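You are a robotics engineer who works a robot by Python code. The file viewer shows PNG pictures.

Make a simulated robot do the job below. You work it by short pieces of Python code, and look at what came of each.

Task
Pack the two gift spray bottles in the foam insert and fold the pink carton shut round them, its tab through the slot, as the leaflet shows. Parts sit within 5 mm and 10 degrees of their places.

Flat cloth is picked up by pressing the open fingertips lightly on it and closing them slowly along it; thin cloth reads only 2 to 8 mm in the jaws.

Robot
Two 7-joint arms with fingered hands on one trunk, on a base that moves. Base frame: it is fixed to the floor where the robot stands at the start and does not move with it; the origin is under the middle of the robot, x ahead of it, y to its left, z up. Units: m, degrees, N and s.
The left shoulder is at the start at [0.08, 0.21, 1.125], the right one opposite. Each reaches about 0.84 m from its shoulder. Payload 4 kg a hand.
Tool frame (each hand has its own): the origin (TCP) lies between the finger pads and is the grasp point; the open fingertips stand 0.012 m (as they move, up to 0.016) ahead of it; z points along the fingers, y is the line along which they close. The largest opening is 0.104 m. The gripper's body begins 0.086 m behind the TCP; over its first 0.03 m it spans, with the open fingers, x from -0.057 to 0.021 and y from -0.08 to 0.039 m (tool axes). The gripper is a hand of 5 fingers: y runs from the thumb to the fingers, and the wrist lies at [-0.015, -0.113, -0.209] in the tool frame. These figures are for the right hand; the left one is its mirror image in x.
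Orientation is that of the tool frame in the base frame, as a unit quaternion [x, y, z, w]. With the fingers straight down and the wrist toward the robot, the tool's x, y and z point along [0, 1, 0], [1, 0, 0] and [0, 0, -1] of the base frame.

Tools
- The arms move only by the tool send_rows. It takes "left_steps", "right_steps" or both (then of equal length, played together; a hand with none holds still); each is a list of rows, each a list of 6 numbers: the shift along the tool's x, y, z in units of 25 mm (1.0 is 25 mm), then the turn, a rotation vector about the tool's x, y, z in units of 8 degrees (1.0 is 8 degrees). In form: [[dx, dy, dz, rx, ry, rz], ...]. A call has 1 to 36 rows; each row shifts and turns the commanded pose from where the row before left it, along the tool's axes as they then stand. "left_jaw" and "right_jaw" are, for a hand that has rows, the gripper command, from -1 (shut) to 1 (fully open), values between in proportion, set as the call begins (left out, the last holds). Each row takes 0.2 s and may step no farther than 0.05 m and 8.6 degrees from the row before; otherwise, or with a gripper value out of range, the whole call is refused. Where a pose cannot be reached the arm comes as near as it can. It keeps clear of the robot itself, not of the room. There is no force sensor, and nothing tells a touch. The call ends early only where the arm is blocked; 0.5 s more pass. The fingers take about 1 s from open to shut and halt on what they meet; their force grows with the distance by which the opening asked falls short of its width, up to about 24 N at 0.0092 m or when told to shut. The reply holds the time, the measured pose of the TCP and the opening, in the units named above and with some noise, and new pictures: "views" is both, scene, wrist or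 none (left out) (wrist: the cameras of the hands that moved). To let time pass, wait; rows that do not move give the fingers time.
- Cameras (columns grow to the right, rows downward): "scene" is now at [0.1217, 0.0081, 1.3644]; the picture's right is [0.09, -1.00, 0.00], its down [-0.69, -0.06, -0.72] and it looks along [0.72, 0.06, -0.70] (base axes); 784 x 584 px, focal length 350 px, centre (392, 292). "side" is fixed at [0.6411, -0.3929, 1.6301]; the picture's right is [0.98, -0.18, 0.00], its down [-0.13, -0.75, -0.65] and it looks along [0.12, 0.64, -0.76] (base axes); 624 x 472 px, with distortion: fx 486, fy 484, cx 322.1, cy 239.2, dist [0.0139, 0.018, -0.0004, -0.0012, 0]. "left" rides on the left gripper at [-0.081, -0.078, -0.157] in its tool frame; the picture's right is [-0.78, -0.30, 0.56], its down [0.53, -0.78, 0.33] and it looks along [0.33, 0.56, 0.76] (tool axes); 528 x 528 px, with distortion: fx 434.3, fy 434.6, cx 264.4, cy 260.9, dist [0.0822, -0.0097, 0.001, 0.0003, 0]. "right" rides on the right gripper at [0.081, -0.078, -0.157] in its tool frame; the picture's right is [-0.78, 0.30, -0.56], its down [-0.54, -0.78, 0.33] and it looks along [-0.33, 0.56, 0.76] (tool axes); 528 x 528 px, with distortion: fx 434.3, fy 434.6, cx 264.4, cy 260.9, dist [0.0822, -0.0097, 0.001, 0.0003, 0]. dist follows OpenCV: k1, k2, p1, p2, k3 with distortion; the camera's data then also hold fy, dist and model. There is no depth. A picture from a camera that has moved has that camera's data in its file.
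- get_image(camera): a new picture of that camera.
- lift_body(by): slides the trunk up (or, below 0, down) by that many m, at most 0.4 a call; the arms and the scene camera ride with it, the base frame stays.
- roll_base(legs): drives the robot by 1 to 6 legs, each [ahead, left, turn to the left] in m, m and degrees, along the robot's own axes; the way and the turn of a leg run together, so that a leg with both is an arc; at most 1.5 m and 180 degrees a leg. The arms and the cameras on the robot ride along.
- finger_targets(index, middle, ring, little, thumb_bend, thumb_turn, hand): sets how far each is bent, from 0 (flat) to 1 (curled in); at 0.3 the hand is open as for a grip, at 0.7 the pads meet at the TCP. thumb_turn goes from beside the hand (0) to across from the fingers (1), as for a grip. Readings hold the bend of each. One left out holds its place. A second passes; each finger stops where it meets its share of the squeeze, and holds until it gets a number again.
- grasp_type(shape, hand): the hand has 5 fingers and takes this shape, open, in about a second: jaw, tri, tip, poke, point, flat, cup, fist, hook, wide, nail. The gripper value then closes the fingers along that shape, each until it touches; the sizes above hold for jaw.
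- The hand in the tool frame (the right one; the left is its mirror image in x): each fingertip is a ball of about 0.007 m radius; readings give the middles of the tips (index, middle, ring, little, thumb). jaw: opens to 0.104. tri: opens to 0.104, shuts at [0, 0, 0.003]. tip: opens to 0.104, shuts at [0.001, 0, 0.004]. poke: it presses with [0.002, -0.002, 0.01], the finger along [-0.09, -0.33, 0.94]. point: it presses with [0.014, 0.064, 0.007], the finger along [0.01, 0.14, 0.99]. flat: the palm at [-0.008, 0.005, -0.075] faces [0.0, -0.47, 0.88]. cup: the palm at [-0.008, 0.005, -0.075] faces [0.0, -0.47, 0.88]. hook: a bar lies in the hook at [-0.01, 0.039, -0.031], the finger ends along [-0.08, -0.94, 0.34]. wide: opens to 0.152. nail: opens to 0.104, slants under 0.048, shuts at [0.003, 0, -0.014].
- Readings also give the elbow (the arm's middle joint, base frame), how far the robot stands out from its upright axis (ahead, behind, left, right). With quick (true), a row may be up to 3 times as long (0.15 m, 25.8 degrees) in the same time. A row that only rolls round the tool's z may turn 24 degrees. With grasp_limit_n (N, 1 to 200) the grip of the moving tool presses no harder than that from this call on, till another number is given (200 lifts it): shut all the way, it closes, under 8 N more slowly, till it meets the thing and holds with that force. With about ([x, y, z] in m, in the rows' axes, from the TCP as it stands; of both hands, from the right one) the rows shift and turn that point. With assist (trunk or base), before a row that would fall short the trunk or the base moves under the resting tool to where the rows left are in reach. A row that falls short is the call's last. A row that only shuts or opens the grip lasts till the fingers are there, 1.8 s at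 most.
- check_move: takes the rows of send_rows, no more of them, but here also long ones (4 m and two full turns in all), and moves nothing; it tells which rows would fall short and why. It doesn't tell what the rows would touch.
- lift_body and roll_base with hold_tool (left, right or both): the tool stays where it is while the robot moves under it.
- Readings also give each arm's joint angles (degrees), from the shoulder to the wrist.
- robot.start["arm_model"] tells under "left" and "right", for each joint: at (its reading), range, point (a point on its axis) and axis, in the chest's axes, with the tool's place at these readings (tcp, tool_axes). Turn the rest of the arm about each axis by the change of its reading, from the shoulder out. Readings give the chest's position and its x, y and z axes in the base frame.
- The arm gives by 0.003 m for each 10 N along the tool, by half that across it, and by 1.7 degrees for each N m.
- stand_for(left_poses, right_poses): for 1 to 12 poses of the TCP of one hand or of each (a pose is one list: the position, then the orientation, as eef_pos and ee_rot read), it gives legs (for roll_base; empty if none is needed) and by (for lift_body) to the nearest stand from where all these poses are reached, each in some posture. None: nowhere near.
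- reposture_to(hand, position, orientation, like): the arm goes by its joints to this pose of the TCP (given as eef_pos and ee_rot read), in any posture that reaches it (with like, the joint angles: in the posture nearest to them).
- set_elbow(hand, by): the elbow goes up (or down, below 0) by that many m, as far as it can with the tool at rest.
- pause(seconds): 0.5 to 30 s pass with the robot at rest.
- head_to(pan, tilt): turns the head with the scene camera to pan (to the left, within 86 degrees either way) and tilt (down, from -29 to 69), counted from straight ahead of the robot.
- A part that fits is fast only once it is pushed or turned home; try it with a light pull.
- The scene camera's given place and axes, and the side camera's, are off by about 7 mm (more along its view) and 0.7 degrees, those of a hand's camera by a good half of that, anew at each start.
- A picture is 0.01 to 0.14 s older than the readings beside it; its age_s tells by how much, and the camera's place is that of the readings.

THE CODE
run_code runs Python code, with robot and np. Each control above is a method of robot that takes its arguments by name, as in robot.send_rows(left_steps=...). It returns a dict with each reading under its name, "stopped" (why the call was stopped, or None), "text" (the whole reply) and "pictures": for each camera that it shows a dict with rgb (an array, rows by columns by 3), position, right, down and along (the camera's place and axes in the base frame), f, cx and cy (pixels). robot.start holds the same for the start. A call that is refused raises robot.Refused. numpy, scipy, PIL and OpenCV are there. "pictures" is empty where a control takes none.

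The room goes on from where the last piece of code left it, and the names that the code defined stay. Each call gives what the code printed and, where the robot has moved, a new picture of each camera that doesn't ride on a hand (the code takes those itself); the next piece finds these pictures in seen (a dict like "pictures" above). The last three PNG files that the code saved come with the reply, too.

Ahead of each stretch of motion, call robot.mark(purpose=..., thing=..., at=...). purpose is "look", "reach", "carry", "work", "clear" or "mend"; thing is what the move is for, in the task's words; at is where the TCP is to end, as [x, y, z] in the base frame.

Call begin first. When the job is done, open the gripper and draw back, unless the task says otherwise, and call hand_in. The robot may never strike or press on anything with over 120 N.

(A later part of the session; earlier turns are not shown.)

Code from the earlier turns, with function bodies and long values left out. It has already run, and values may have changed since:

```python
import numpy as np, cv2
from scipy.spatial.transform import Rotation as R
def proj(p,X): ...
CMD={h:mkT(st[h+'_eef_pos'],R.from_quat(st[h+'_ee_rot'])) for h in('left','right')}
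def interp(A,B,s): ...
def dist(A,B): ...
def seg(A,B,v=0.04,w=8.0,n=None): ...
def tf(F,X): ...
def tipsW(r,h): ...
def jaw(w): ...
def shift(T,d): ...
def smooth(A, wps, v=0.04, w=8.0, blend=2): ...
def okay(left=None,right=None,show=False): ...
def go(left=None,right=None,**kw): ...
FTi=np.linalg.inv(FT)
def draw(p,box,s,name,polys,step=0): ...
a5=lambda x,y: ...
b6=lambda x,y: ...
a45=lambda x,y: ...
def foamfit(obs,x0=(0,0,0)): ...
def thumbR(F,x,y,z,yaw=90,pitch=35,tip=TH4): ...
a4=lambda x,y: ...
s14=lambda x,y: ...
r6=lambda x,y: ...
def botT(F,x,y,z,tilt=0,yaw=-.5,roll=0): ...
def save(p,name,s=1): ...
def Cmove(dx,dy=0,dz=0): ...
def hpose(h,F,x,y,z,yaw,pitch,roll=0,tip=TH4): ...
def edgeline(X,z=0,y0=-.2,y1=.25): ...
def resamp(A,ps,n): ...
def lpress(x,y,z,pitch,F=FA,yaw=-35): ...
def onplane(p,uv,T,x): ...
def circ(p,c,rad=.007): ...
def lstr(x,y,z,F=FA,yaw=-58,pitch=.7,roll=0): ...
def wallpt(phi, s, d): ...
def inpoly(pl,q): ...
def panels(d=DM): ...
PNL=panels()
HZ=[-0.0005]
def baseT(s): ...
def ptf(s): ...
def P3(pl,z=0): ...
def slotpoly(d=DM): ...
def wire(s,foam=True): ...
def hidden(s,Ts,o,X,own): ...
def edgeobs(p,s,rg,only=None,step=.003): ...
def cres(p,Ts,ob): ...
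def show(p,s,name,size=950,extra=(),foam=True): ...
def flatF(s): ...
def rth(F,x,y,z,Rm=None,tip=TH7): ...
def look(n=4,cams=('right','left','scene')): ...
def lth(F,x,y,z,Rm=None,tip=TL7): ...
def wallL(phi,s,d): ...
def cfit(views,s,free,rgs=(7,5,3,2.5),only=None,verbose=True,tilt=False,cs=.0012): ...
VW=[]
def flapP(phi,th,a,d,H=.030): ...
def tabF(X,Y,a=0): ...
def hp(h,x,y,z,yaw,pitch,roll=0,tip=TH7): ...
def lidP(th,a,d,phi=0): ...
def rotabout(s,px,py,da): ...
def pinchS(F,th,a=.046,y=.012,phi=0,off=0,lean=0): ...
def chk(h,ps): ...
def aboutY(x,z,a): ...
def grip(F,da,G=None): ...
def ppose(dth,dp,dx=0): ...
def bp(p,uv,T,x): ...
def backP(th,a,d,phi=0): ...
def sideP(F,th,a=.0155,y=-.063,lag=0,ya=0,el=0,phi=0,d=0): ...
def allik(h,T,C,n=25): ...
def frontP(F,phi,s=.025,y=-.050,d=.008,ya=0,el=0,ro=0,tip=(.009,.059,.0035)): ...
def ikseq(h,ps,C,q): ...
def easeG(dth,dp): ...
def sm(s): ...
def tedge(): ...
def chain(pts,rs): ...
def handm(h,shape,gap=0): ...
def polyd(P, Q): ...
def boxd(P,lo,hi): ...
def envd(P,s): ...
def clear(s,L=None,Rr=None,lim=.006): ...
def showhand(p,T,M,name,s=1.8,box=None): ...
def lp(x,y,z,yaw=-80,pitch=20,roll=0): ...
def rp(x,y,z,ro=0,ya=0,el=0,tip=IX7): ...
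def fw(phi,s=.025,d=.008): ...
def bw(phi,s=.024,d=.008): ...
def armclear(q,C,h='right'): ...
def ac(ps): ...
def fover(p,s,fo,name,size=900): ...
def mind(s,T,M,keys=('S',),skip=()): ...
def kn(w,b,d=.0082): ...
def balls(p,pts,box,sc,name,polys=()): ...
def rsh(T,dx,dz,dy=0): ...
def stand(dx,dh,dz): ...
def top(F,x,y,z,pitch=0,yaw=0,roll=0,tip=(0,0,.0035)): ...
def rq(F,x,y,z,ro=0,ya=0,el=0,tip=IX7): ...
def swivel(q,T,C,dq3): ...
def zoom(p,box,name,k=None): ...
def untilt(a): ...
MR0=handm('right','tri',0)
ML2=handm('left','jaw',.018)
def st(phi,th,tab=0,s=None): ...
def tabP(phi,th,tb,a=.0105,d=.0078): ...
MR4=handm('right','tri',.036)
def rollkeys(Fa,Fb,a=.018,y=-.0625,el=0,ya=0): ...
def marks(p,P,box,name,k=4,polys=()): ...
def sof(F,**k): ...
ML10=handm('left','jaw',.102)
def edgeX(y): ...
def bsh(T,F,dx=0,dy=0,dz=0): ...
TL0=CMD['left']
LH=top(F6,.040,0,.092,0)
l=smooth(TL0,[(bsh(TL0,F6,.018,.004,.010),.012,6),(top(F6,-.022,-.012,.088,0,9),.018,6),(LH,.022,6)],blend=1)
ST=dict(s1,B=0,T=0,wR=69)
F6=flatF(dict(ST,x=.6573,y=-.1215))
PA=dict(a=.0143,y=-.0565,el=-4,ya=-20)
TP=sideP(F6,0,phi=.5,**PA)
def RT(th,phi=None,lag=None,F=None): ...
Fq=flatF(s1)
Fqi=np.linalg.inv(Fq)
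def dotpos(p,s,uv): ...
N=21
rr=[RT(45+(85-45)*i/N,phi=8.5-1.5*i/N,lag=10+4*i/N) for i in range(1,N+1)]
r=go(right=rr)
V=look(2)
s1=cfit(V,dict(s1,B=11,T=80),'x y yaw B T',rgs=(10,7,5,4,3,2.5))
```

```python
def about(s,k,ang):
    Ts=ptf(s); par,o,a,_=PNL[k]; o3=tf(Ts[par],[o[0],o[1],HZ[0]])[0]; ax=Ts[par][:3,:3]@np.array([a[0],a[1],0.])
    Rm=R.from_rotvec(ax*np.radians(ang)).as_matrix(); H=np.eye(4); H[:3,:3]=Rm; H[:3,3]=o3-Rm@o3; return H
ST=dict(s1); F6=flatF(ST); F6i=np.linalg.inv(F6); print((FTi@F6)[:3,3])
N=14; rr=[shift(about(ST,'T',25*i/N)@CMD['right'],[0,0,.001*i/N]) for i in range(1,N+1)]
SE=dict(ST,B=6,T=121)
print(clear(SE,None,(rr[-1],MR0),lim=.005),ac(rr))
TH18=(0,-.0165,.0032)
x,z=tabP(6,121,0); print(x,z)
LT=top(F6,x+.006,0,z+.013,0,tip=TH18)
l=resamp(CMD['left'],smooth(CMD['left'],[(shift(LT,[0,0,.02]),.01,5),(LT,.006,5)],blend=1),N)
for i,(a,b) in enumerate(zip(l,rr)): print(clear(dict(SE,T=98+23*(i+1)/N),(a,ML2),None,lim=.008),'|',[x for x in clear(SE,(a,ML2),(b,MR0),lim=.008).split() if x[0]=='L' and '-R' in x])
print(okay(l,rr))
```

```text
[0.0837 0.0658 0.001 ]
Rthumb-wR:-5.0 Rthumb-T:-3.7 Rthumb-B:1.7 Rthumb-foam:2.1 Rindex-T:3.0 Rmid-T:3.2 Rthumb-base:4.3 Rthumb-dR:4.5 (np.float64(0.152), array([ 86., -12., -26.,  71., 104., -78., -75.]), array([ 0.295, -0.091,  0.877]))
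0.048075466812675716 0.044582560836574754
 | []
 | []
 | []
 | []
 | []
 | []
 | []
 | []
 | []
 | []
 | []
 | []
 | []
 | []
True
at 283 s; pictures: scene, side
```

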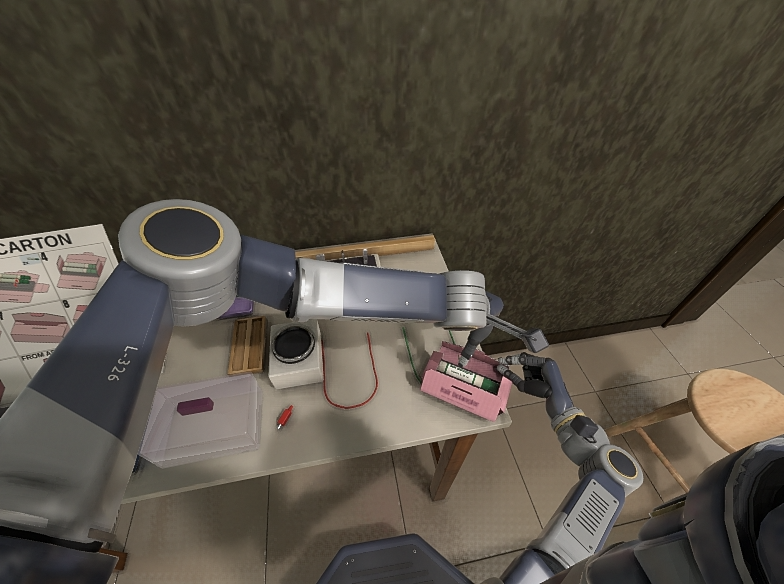

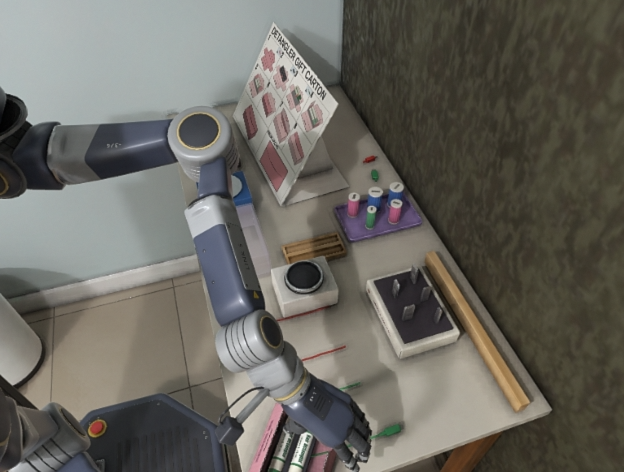

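```python
rr=[shift(about(ST,'T',23*i/N)@CMD['right'],[0,0,.0005*i/N]) for i in range(1,N+1)]
r=go(l,rr,left_jaw=jaw(.018)); print(r['t'],np.round(np.array(r['right_fingertips'])*1000,1).tolist(),r['right_elbow'])
V=look(2)
s1=cfit(V,dict(ST,B=6,T=118),'x y yaw B T tab',rgs=(10,7,5,4,3,2.5))
print((tf(np.linalg.inv(ptf(s1)['T']),tipsW(r,'right'))*1000).round(1).tolist()); print((tf(np.linalg.inv(flatF(s1)),tipsW(r,'left'))*1000).round(1).tolist())
show(VW[0],s1,'a.png',foam=False);show(VW[1],s1,'b.png',foam=False)
```

```text
left pos [ 0.7062 -0.1591  0.8217] err mm [0.  0.1 0.5] deg 0.3 gap 0.017 q [-22.0, 85.5, -113.4, 61.1, 59.8, -47.6, 70.1]
right pos [ 0.6697 -0.2089  0.7796] err mm [-1.4 -1.5  1. ] deg 0.4 gap 0.0 q [84.9, -12.5, -23.9, 73.6, 102.2, -77.1, -71.7]
285.9 [[9.9, 3.6, 4.3], [-5.7, 3.0, 3.8], [-25.0, -4.1, -66.1], [-36.9, -5.5, -71.1], [-0.4, -8.4, 2.9]] [0.2919, -0.0831, 0.8755]
x=0.6425 y=-0.1258 yaw=-27.9(0.1) B=7.2(0.3) T=115.8(0.3) tab=3.6(1.1) [(78, 0.34), (70, 0.23), (269, 0.22)] cam off [[0.1, -1.1, 0.9], [0.1, 0.8, -0.1], [-0.1, 0.3, 0.9]]
[[94.1, -53.3, -7.0], [79.8, -59.6, -6.9], [87.3, -130.8, 6.5], [78.0, -139.8, 8.0], [84.2, -57.5, 4.7]]
[[88.1, -5.2, 56.2], [87.8, 10.9, 57.6], [88.5, 27.5, 60.5], [91.1, 41.9, 72.8], [54.7, 0.3, 58.5]]
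at 286 s; pictures: scene, side, a.png, b.png
```

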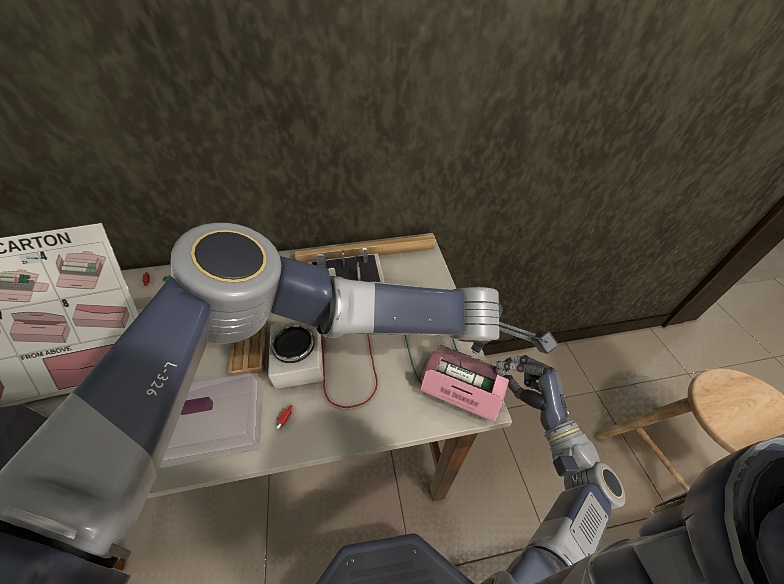

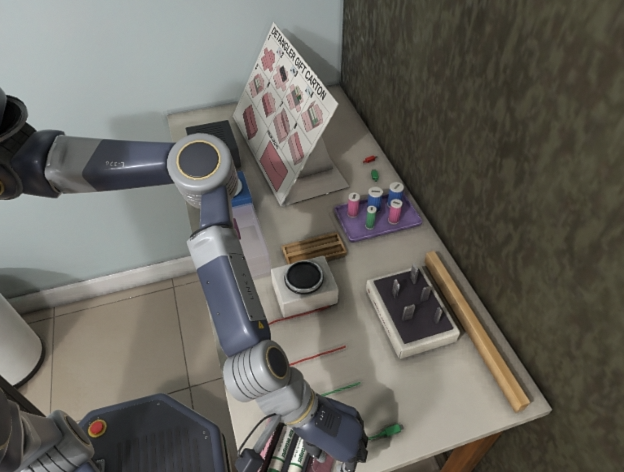

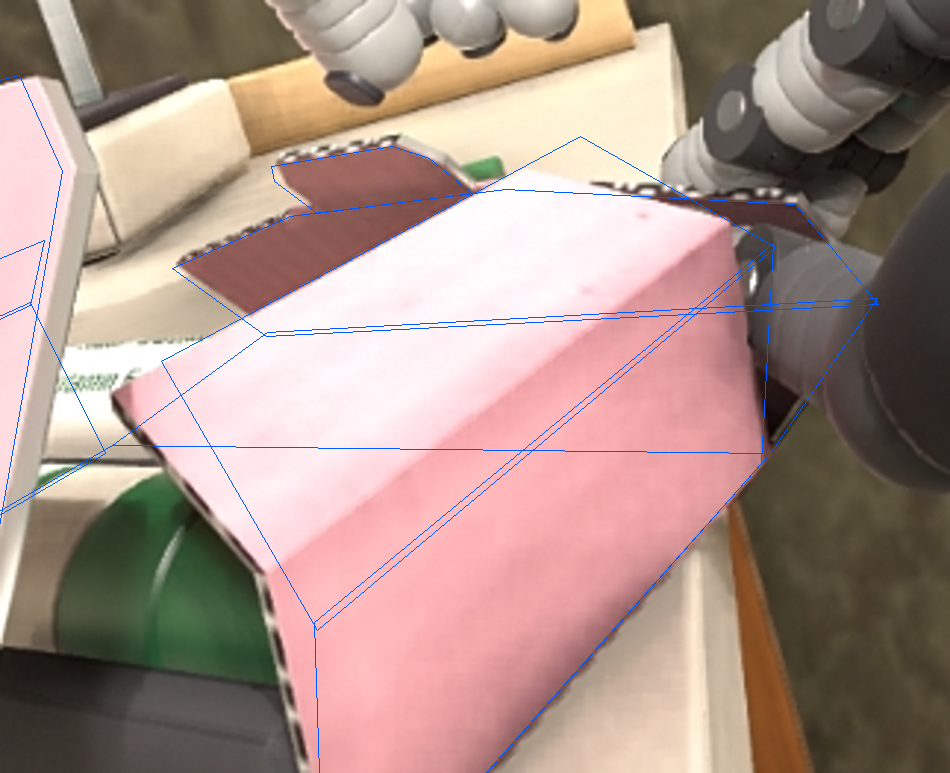

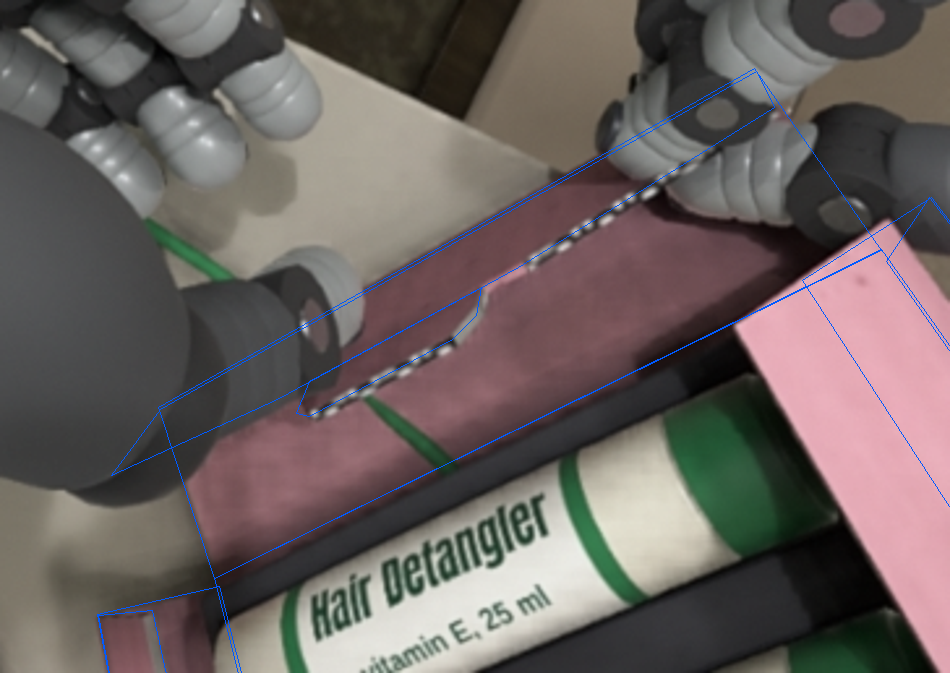

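```python
s1=cfit(V,dict(s1,wR=84),'x y yaw B T tab wR dR',rgs=(7,5,4,3,2.5))
ST=dict(s1); F6=flatF(ST); F6i=np.linalg.inv(F6)
TH9=(0,-.0122,.0032); ML1=handm('left','jaw',.009)
def LTab(tb,s=None,F=None,a=None):
    s=s or ST; x,z=tabP(s['B'],s['T'],tb,a=(.0115-.0017*tb/118) if a is None else a,d=.0078)
    return top(F6 if F is None else F,x,0,z,0,tip=TH9)
l=seg(CMD['left'],LTab(-6),n=3)+[LTab(t) for t in np.linspace(-6,66,20)[1:]]
for t in(0,30,66,90,118): print(t,clear(dict(ST,tab=t),(LTab(t),ML1),None,lim=.006))
robot.mark(purpose='work',thing='tab of the pink carton (bend it)',at=[float(v) for v in LTab(118)[:3,3]])
r=go(left=l,left_jaw=jaw(.009)); print(r['t'],np.round(np.array(r['right_fingertips'])*1000,1).tolist())
V=look(2)
s1=cfit(V,dict(ST,tab=60),'x y yaw B T tab wR dR',rgs=(10,7,5,4,3,2.5))
print((tf(np.linalg.inv(flatF(s1)),tipsW(r,'left'))*1000).round(1).tolist())
show(VW[0],s1,'a.png',foam=False);show(VW[1],s1,'b.png',foam=False)
```

```text
x=0.6421 y=-0.1265 yaw=-27.8(0.1) B=5.5(0.4) T=117.6(0.4) tab=3.5(1.1) wR=84.2(0.4) dR=67.7(0.6) [(115, 0.43), (88, 0.44), (285, 0.21)] cam off [[0.2, -0.4, -0.3], [-0.1, 0.5, -0.8], [-0.1, -0.1, 0.1]]
0 Lthumb-tab:0.2
30 Lthumb-tab:0.1 Lthumb-T:5.6
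66 Lthumb-tab:-0.0 Lthumb-T:5.1 Lmid-T:5.8 Lindex-T:5.8 Lindex-tab:6.0 Lmid-tab:6.0
90 Lthumb-tab:-0.1 Lindex-T:2.1 Lmid-T:2.1 Lmid-tab:3.6 Lindex-tab:3.6 Lring-T:4.3 Lthumb-T:4.8
118 Lthumb-tab:-0.2 Lindex-T:-0.0 Lmid-T:-0.0 Lring-T:2.2 Lthumb-T:4.5 Lmid-tab:5.8 Lindex-tab:5.8
left pos [ 0.6865 -0.1506  0.8031] err mm [-0.5 -0.5  0.9] deg 0.4 gap 0.0105 q [-21.2, 84.6, -115.7, 65.5, 55.4, -47.9, 77.0]
right pos [ 0.6699 -0.2091  0.7791] err mm [-1.2 -1.7  0.5] deg 0.4 gap 0.0 q [84.9, -12.5, -23.9, 73.5, 102.3, -77.1, -71.8]
290.8 [[8.8, 3.3, 4.0], [-8.0, 2.9, 3.5], [-25.0, -4.1, -66.1], [-36.9, -5.5, -71.1], [-0.4, -8.4, 2.9]]
x=0.6428 y=-0.1272 yaw=-28.0(0.1) B=4.8(0.4) T=120.4(0.3) tab=64.1(1.4) wR=87.4(0.2) dR=67.5(0.6) [(104, 0.52), (140, 0.37), (230, 0.25)] cam off [[-0.0, -0.6, -0.6], [0.2, 1.0, -2.9], [-0.2, -0.5, 0.6]]
[[61.0, -6.9, 38.5], [60.9, 10.3, 40.2], [61.7, 27.0, 41.9], [62.9, 42.1, 54.0], [37.7, 0.9, 39.7]]
at 291 s; pictures: scene, side, a.png, b.png
```

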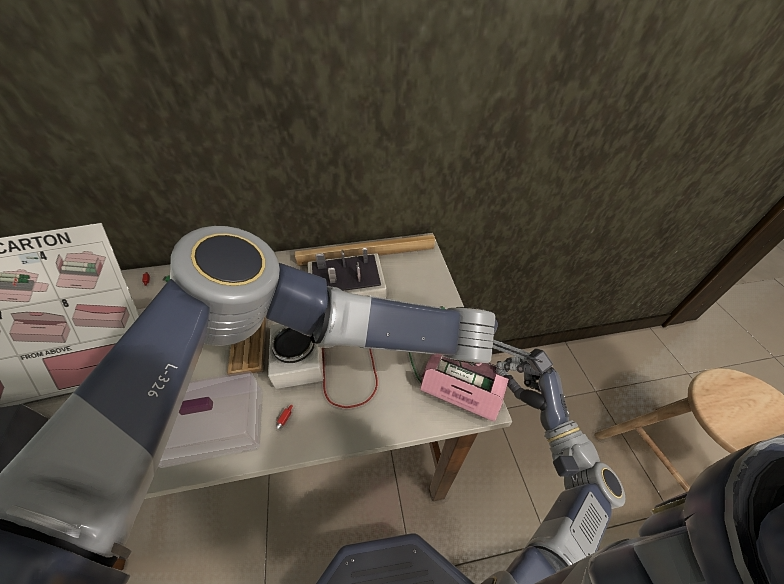

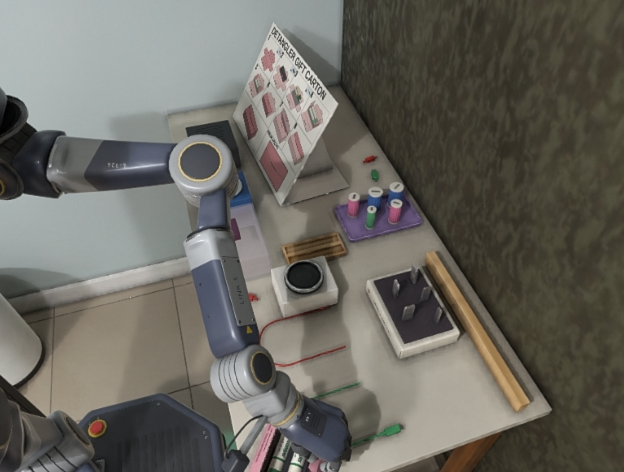

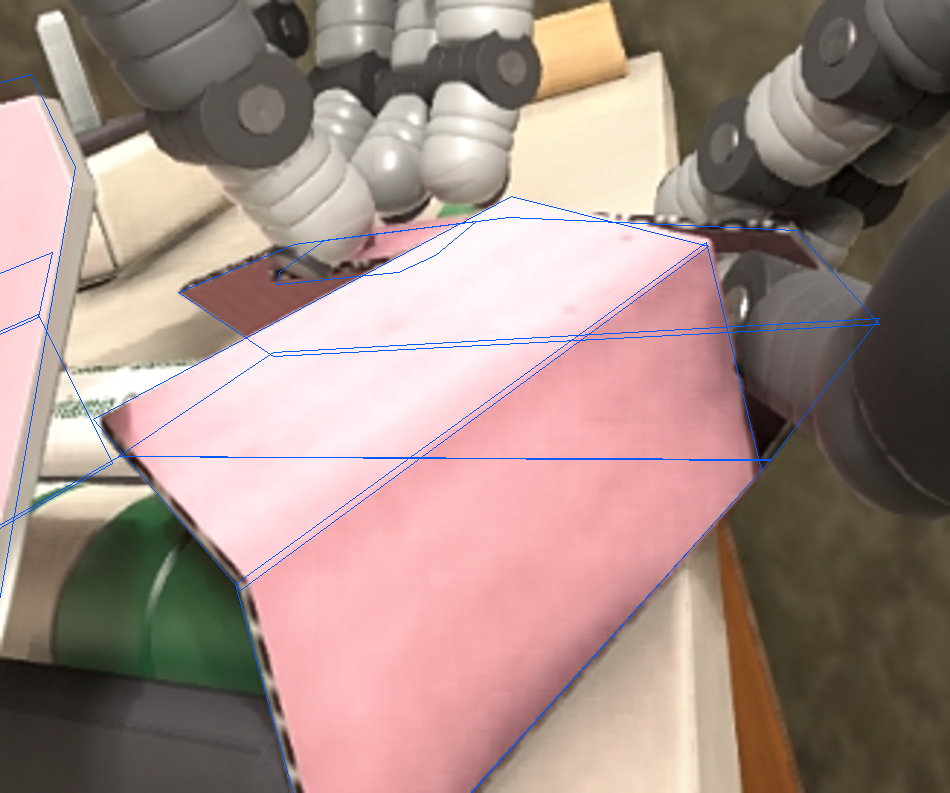

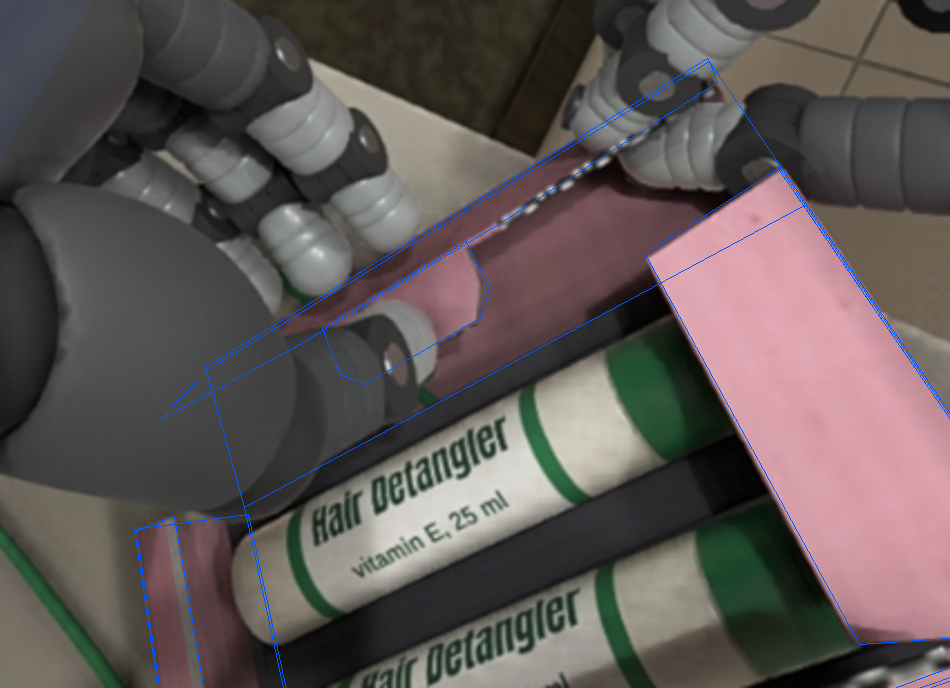

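```python
SB=dict(ST,B=(ST['B']+s1['B'])/2,T=(ST['T']+s1['T'])/2)
l=[interp(LTab(t),LTab(t,SB),min(1,(t-66)/25)) for t in np.linspace(66,120,19)[1:]]
r=go(left=l); print(r['t'],np.round(np.array(r['right_fingertips'])*1000,1).tolist())
V=look(3)
for t0 in(100,115):
    s1=cfit(V,dict(ST,T=119,wR=86,tab=t0),'x y yaw B T tab wR dR',rgs=(10,7,5,4,3,2.5))
print((tf(np.linalg.inv(flatF(s1)),tipsW(r,'left'))*1000).round(1).tolist())
show(VW[0],s1,'a.png',foam=False);show(VW[1],s1,'b.png',foam=False)
U=proj(V[1],tf(ptf(s1)['tab'],[.11,0,0]))[0].astype(int); zoom(V[1],(U[0]-60,U[1]-60,U[0]+70,U[1]+50),'c.png',8)
```

```text
left pos [ 0.687  -0.1491  0.7911] err mm [0.1 0.9 0.9] deg 0.3 gap 0.011 q [-21.5, 83.0, -116.0, 64.4, 54.0, -47.1, 77.4]
right pos [ 0.6705 -0.2078  0.7789] err mm [-0.6 -0.4  0.3] deg 0.3 gap 0.0 q [84.8, -12.5, -23.9, 73.5, 102.2, -77.1, -71.8]
294.9 [[8.6, 2.1, 4.1], [-8.0, 2.9, 3.5], [-25.0, -4.1, -66.1], [-36.9, -5.5, -71.1], [1.9, -7.7, 2.9]]
x=0.6424 y=-0.1258 yaw=-28.1(0.1) B=3.1(0.4) T=121.7(0.3) tab=99.7(3.1) wR=86.4(0.3) dR=68.4(0.7) [(85, 0.39), (116, 0.45), (198, 0.21)] cam off [[0.1, 0.0, 0.7], [-0.2, -0.1, -2.6], [0.1, 0.1, -0.1]]
x=0.6424 y=-0.1258 yaw=-28.1(0.1) B=3.1(0.4) T=121.7(0.3) tab=100.0(3.1) wR=86.4(0.3) dR=68.4(0.7) [(85, 0.39), (117, 0.48), (198, 0.21)] cam off [[0.1, 0.0, 0.7], [-0.2, -0.1, -2.7], [0.1, 0.1, -0.1]]
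[[61.8, -6.4, 26.5], [62.0, 9.9, 26.1], [59.5, 27.4, 29.7], [62.3, 42.9, 42.6], [36.9, 0.6, 27.6]]
at 295 s; pictures: scene, side, a.png, b.png, c.png
```

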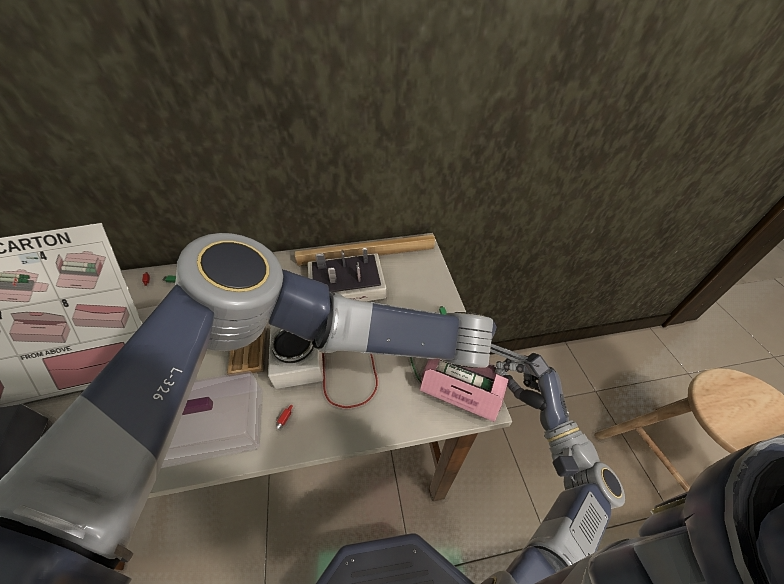

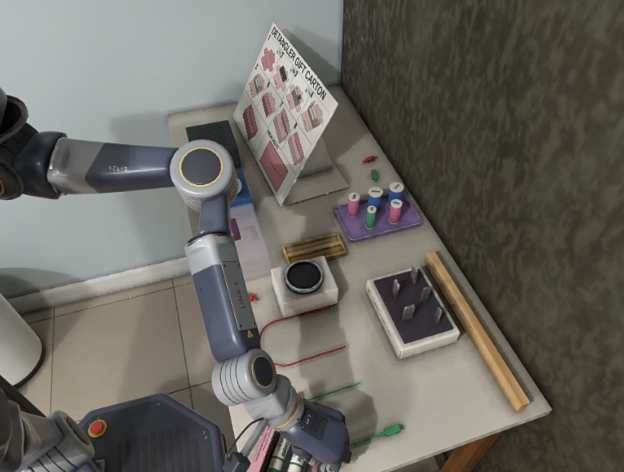

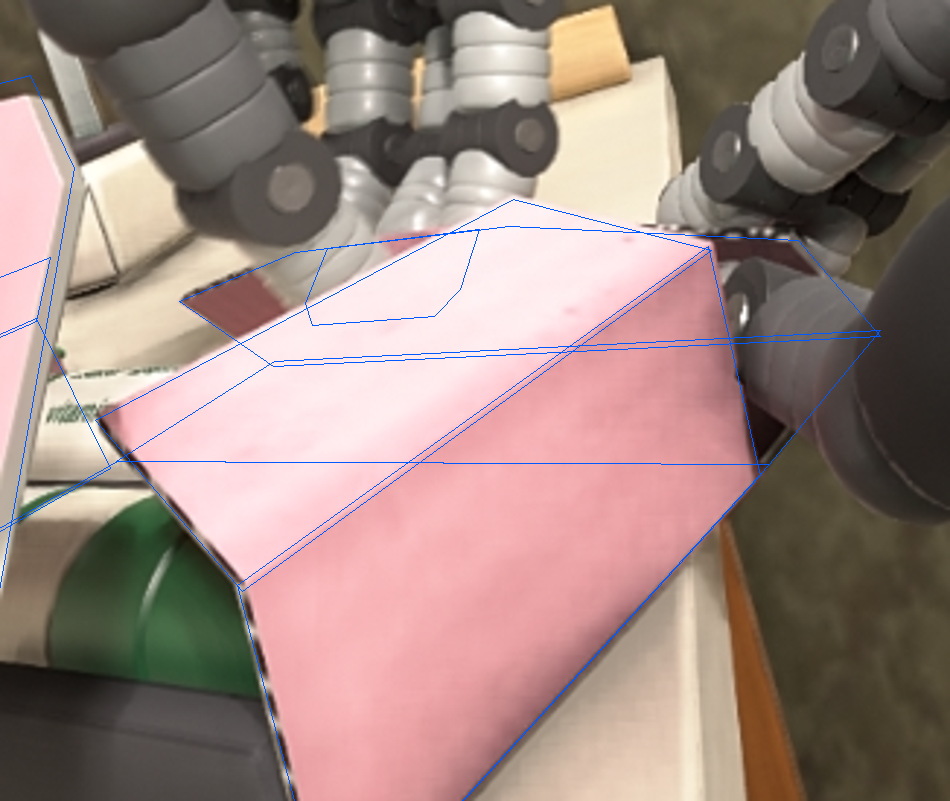

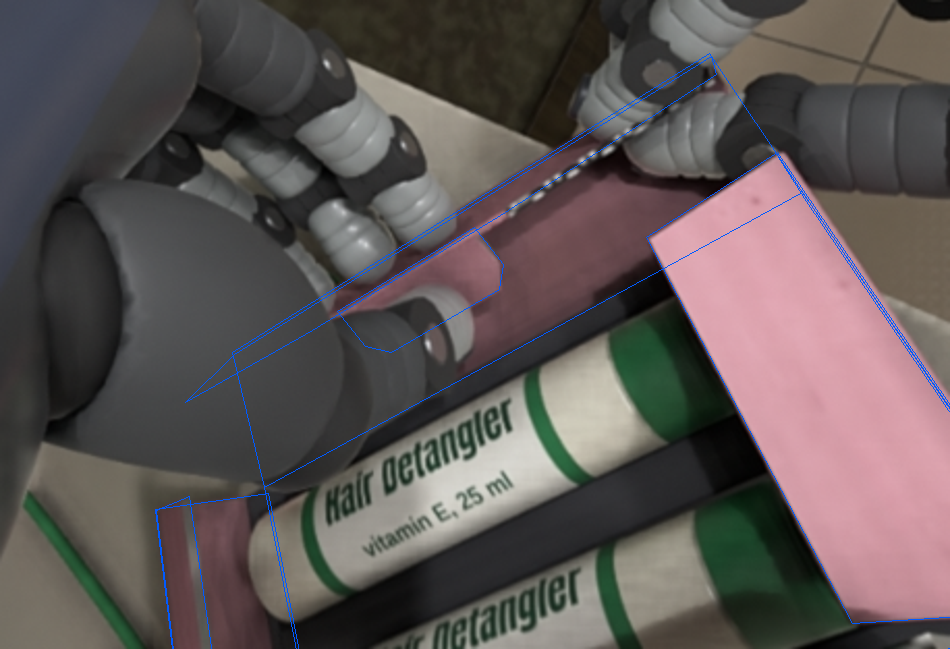

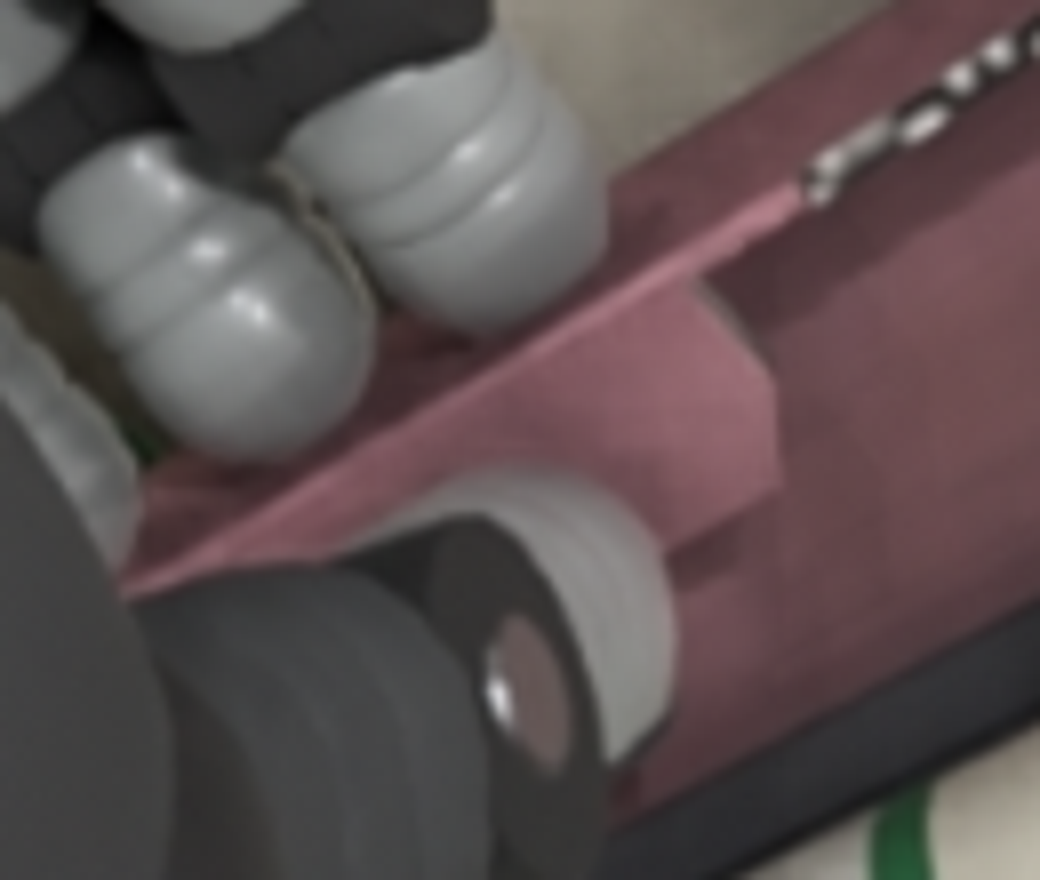

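```python
p=VW[1]; o=np.array([U[0]-60,U[1]-60])
obs=np.array([[693,277],[775,383],[779,484]])/8+o-.5
for tb in range(90,131,5):
    Tt=ptf(dict(s1,tab=tb))['tab']; P=proj(p,tf(Tt,np.array([[.1053,-.018,-.0011],[.115,-.018,-.0011],[.119,-.014,-.0011]])))
    d=P-obs; print(tb,d.mean(0).round(2),(d-d.mean(0)).round(2).tolist(),np.std(d-d.mean(0)).round(2))
im=draw(p,(U[0]-60,U[1]-60,U[0]+70,U[1]+50),8,None,[(tf(ptf(dict(s1,tab=tb))['tab'],P3(PNL['tab'][3],-.0011)),c) for tb,c in((100,(0,90,255)),(115,(0,200,0)),(130,(255,255,0)))]); im.save('c.png')
```

```text
90 [-1.01  1.5 ] [[-1.31, -4.52], [2.07, 2.15], [-0.76, 2.38]] 2.49
95 [-0.67  0.92] [[-1.57, -3.84], [2.13, 2.01], [-0.55, 1.83]] 2.22
100 [-0.41  0.23] [[-1.75, -3.05], [2.17, 1.85], [-0.41, 1.2]] 1.92
105 [-0.24 -0.57] [[-1.84, -2.16], [2.19, 1.65], [-0.34, 0.5]] 1.63
110 [-0.16 -1.47] [[-1.85, -1.17], [2.18, 1.43], [-0.33, -0.27]] 1.4
115 [-0.17 -2.45] [[-1.77, -0.1], [2.16, 1.19], [-0.39, -1.09]] 1.33
120 [-0.25 -3.52] [[-1.6, 1.05], [2.11, 0.92], [-0.51, -1.97]] 1.48
125 [-0.43 -4.67] [[-1.35, 2.26], [2.04, 0.63], [-0.69, -2.89]] 1.84
130 [-0.68 -5.87] [[-1.03, 3.53], [1.95, 0.33], [-0.93, -3.85]] 2.35
at 295 s; pictures: c.png
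```

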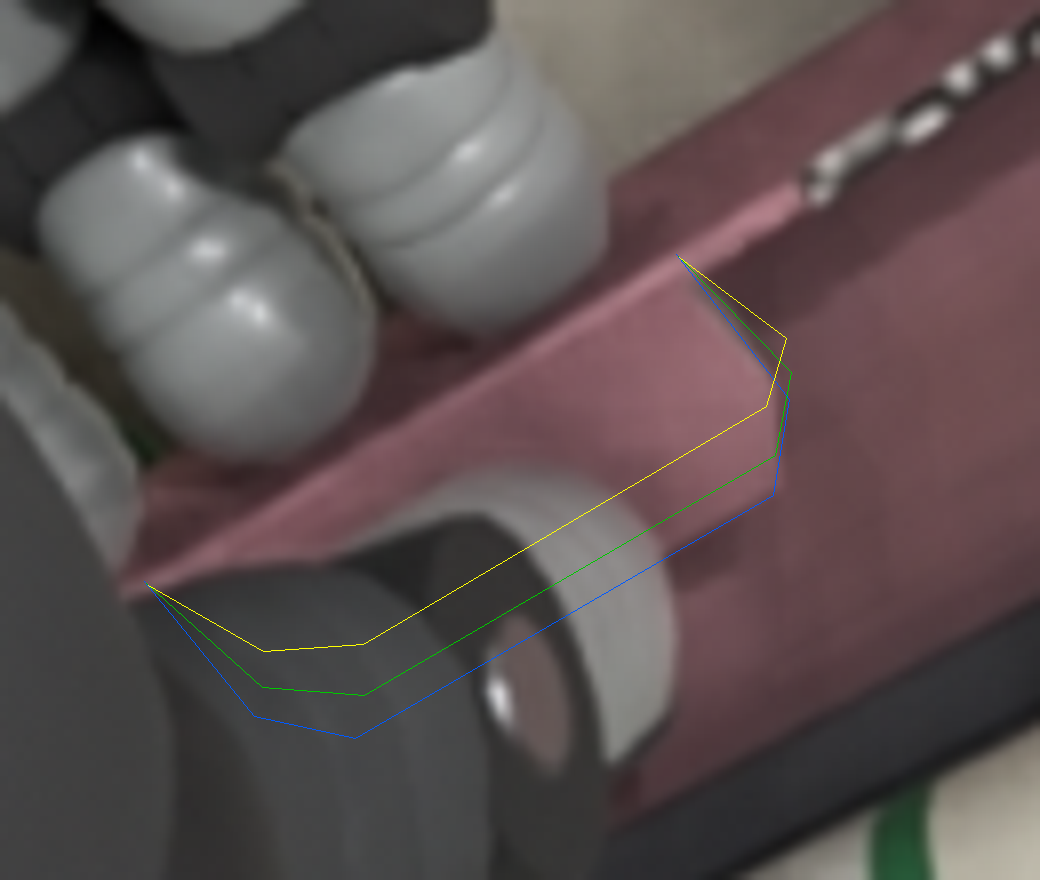

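```python
l=[LTab(t,SB,a=.0098) for t in np.linspace(120,133,6)[1:]]; print(clear(dict(s1,tab=117),(l[-1],ML1),None,lim=.005))
r=go(left=l+[l[-1]]*8); print(r['t'],np.round(np.array(r['right_fingertips'])*1000,1).tolist())
V=look(3)
s1=cfit(V,dict(s1,tab=112),'x y yaw B T tab wR dR',rgs=(7,5,4,3,2.5))
print((tf(np.linalg.inv(flatF(s1)),tipsW(r,'left'))*1000).round(1).tolist())
p=VW[1];U=proj(p,tf(ptf(s1)['tab'],[.11,0,0]))[0].astype(int)
im=draw(p,(U[0]-60,U[1]-60,U[0]+70,U[1]+50),8,None,[(tf(ptf(dict(s1,tab=tb))['tab'],P3(PNL['tab'][3],-.0011)),c) for tb,c in((100,(0,90,255)),(115,(0,200,0)),(130,(255,255,0)))]); im.save('c.png')
show(VW[0],s1,'a.png',foam=False)
```

```text
Lthumb-tab:-2.6 Lmid-T:0.5 Lindex-T:0.5 Lring-T:2.7 Lthumb-T:3.3
left pos [ 0.6877 -0.1518  0.7897] err mm [-0.5 -1.1  1.9] deg 0.2 gap 0.0074 q [-21.9, 82.7, -116.0, 63.6, 54.0, -47.0, 77.1]
right pos [ 0.6705 -0.2081  0.7788] err mm [-0.6 -0.7  0.2] deg 0.3 gap 0.0 q [84.9, -12.5, -23.9, 73.5, 102.2, -77.1, -71.9]
298.5 [[9.6, 1.9, 4.3], [-8.7, 2.2, 4.4], [-25.0, -4.1, -66.1], [-36.9, -5.5, -71.1], [2.0, -9.8, 2.6]]
x=0.6415 y=-0.1247 yaw=-27.7(0.1) B=-3.2(0.4) T=120.8(0.3) tab=118.4(2.4) wR=80.1(0.3) dR=72.2(1.1) [(77, 0.2), (88, 0.55), (214, 0.26)] cam off [[1.2, 0.3, -0.8], [-1.0, -1.1, -1.5], [-0.2, 0.9, -0.9]]
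[[65.0, -9.4, 25.1], [65.3, 8.4, 24.7], [62.6, 25.1, 29.4], [60.4, 40.0, 41.7], [40.1, -2.3, 26.1]]
at 299 s; pictures: scene, side, c.png, a.png
```

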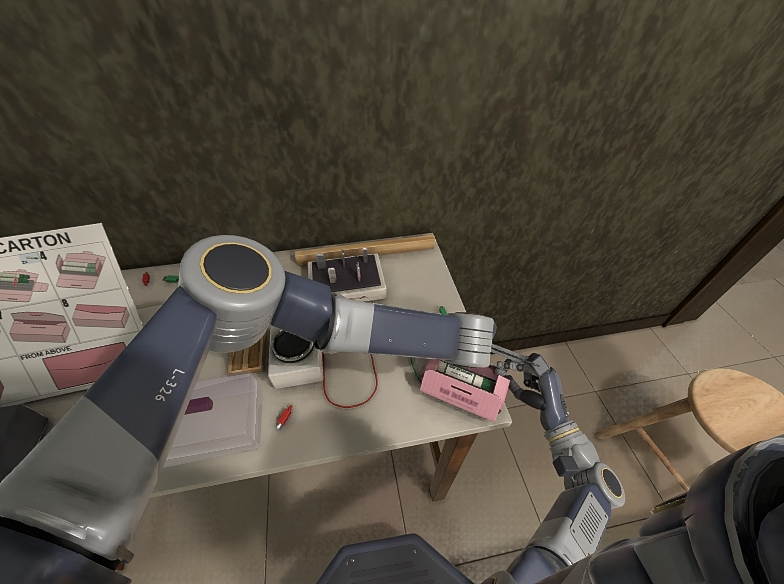

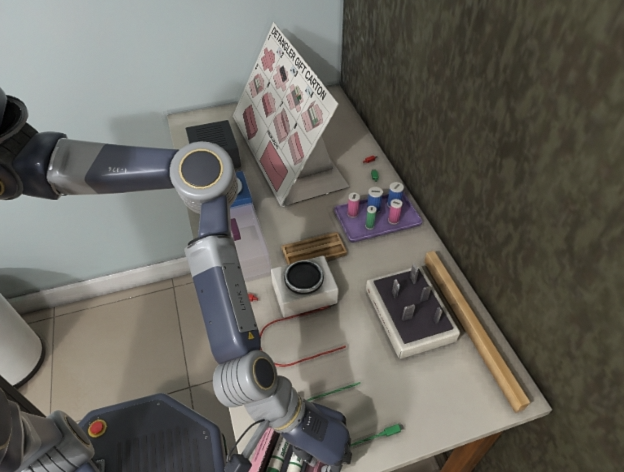

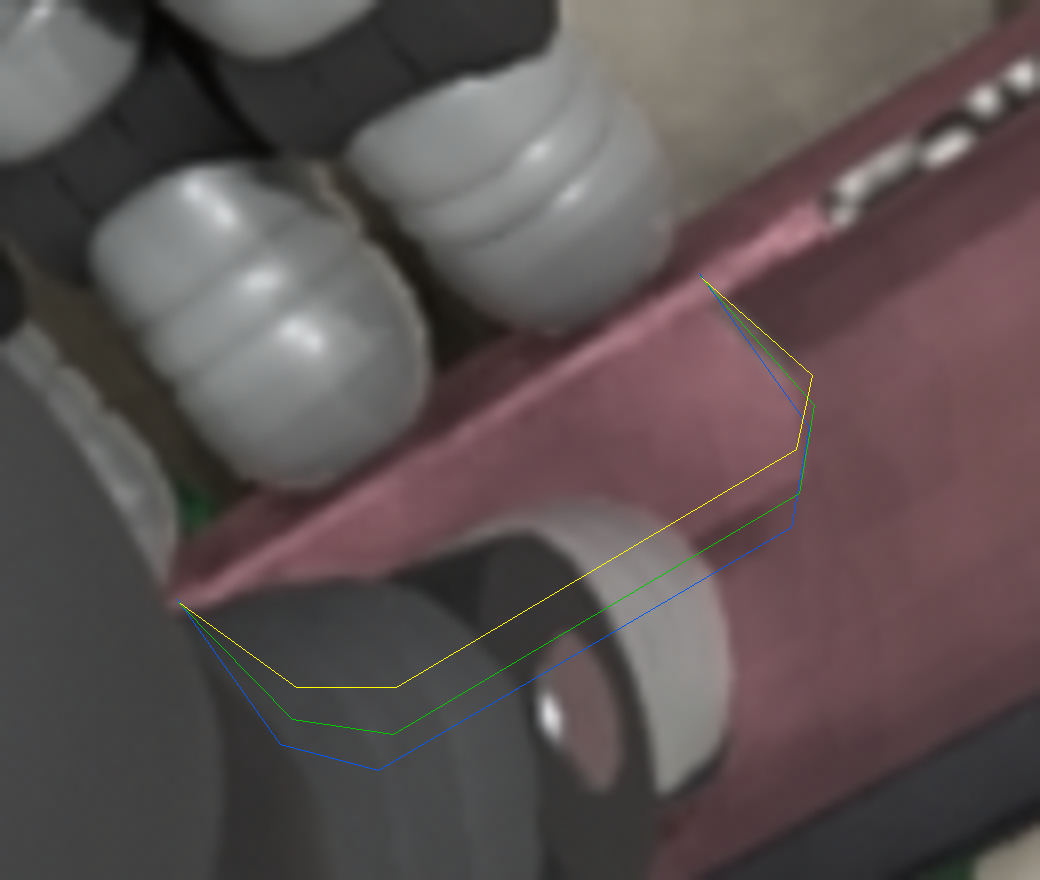

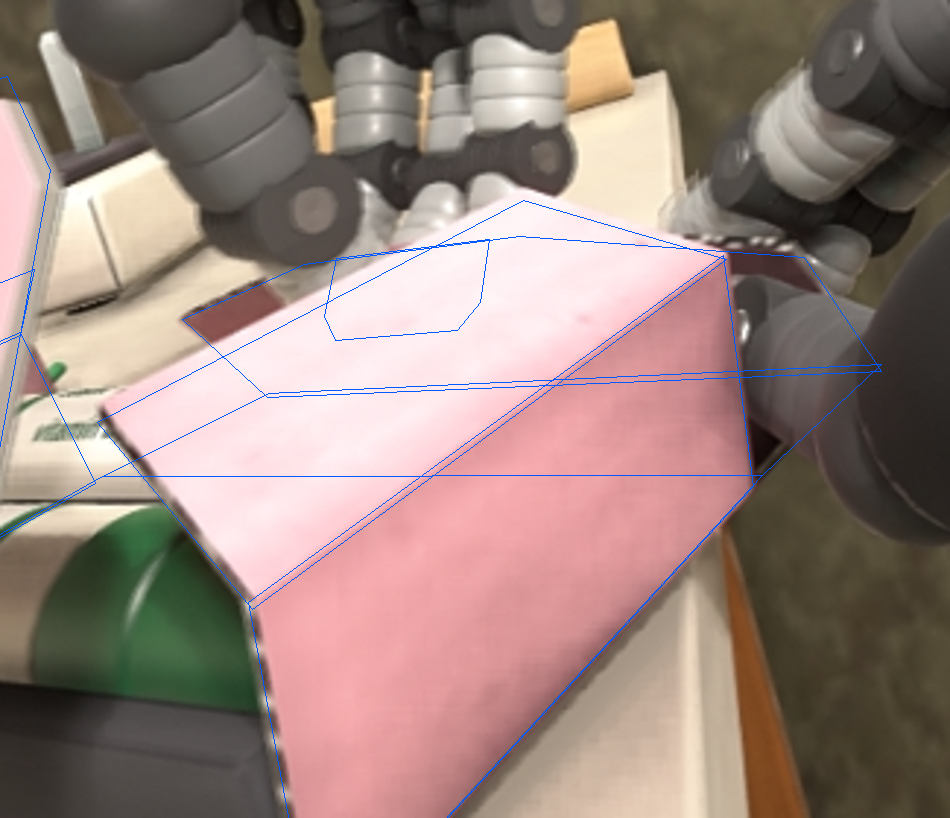

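```python
ST=dict(s1,B=2,wR=72,dR=69); F6=flatF(ST); F6i=np.linalg.inv(F6)
TL0=CMD['left']; TR0=CMD['right']
LH=top(F6,.026,0,.112,0)
l=smooth(TL0,[(bsh(TL0,F6,-.002,0,.004),.004,5),(bsh(TL0,F6,-.002,0,.035),.011,5),(LH,.016,5)],blend=1)
rr=[TR0]*4+[about(ST,'T',-23*i/5)@TR0 for i in range(1,6)]
print(len(l),[clear(dict(ST,T=110,tab=92),(a,handm('left','jaw',.022)),None,lim=.004) for a in l])
robot.mark(purpose='clear',thing='tab and tab lid of the pink carton',at=[float(v) for v in LH[:3,3]])
r=go(l,rr,left_jaw=jaw(.022)); print(r['t'])
V=look(3)
s1=cfit(V,dict(ST,T=102,tab=92),'x y yaw B T tab wR dR F S',rgs=(10,7,5,4,3,2.5))
print((tf(np.linalg.inv(ptf(s1)['T']),tipsW(r,'right'))*1000).round(1).tolist(),np.round(np.array(r['right_fingertips'])*1000,1).tolist())
show(VW[0],s1,'a.png',foam=False);show(VW[1],s1,'b.png',foam=False)
```

```text
9 ['Lthumb-tab:2.3 Lthumb-botR:2.6 Lindex-T:2.8 Lmid-T:2.8', 'Lthumb-tab:3.1 Lindex-T:3.6 Lmid-T:3.7', '', '', '', '', '', '', '']
left pos [ 0.6635 -0.1365  0.8748] err mm [-1.   0.3 -1.1] deg 0.3 gap 0.0217 q [-16.4, 93.2, -111.1, 77.9, 59.2, -55.8, 77.6]
right pos [ 0.6753 -0.2101  0.7785] err mm [-2.2  0.7 -0.7] deg 0.3 gap 0.0 q [82.8, -14.7, -23.1, 86.4, 82.7, -68.3, -40.0]
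301.1
x=0.6417 y=-0.1265 yaw=-27.9(0.1) B=2.4(0.5) T=94.8(0.5) tab=129.7(2.7) wR=70.6(0.3) dR=70.6(0.8) F=50.7(0.5) S=68.4(0.6) [(147, 0.38), (205, 0.35), (318, 0.34)] cam off [[-0.3, 0.0, -3.1], [1.0, -0.1, -1.5], [-0.8, 0.1, 0.7]]
[[93.0, -50.8, -4.4], [77.5, -57.5, -5.2], [87.7, -128.2, 7.9], [78.4, -137.3, 8.9], [86.9, -55.9, 5.2]] [[8.2, 2.8, 4.8], [-8.7, 2.2, 4.4], [-25.0, -4.1, -66.1], [-36.9, -5.5, -71.1], [1.5, -7.1, 1.2]]
at 301 s; pictures: scene, side, a.png, b.png
```

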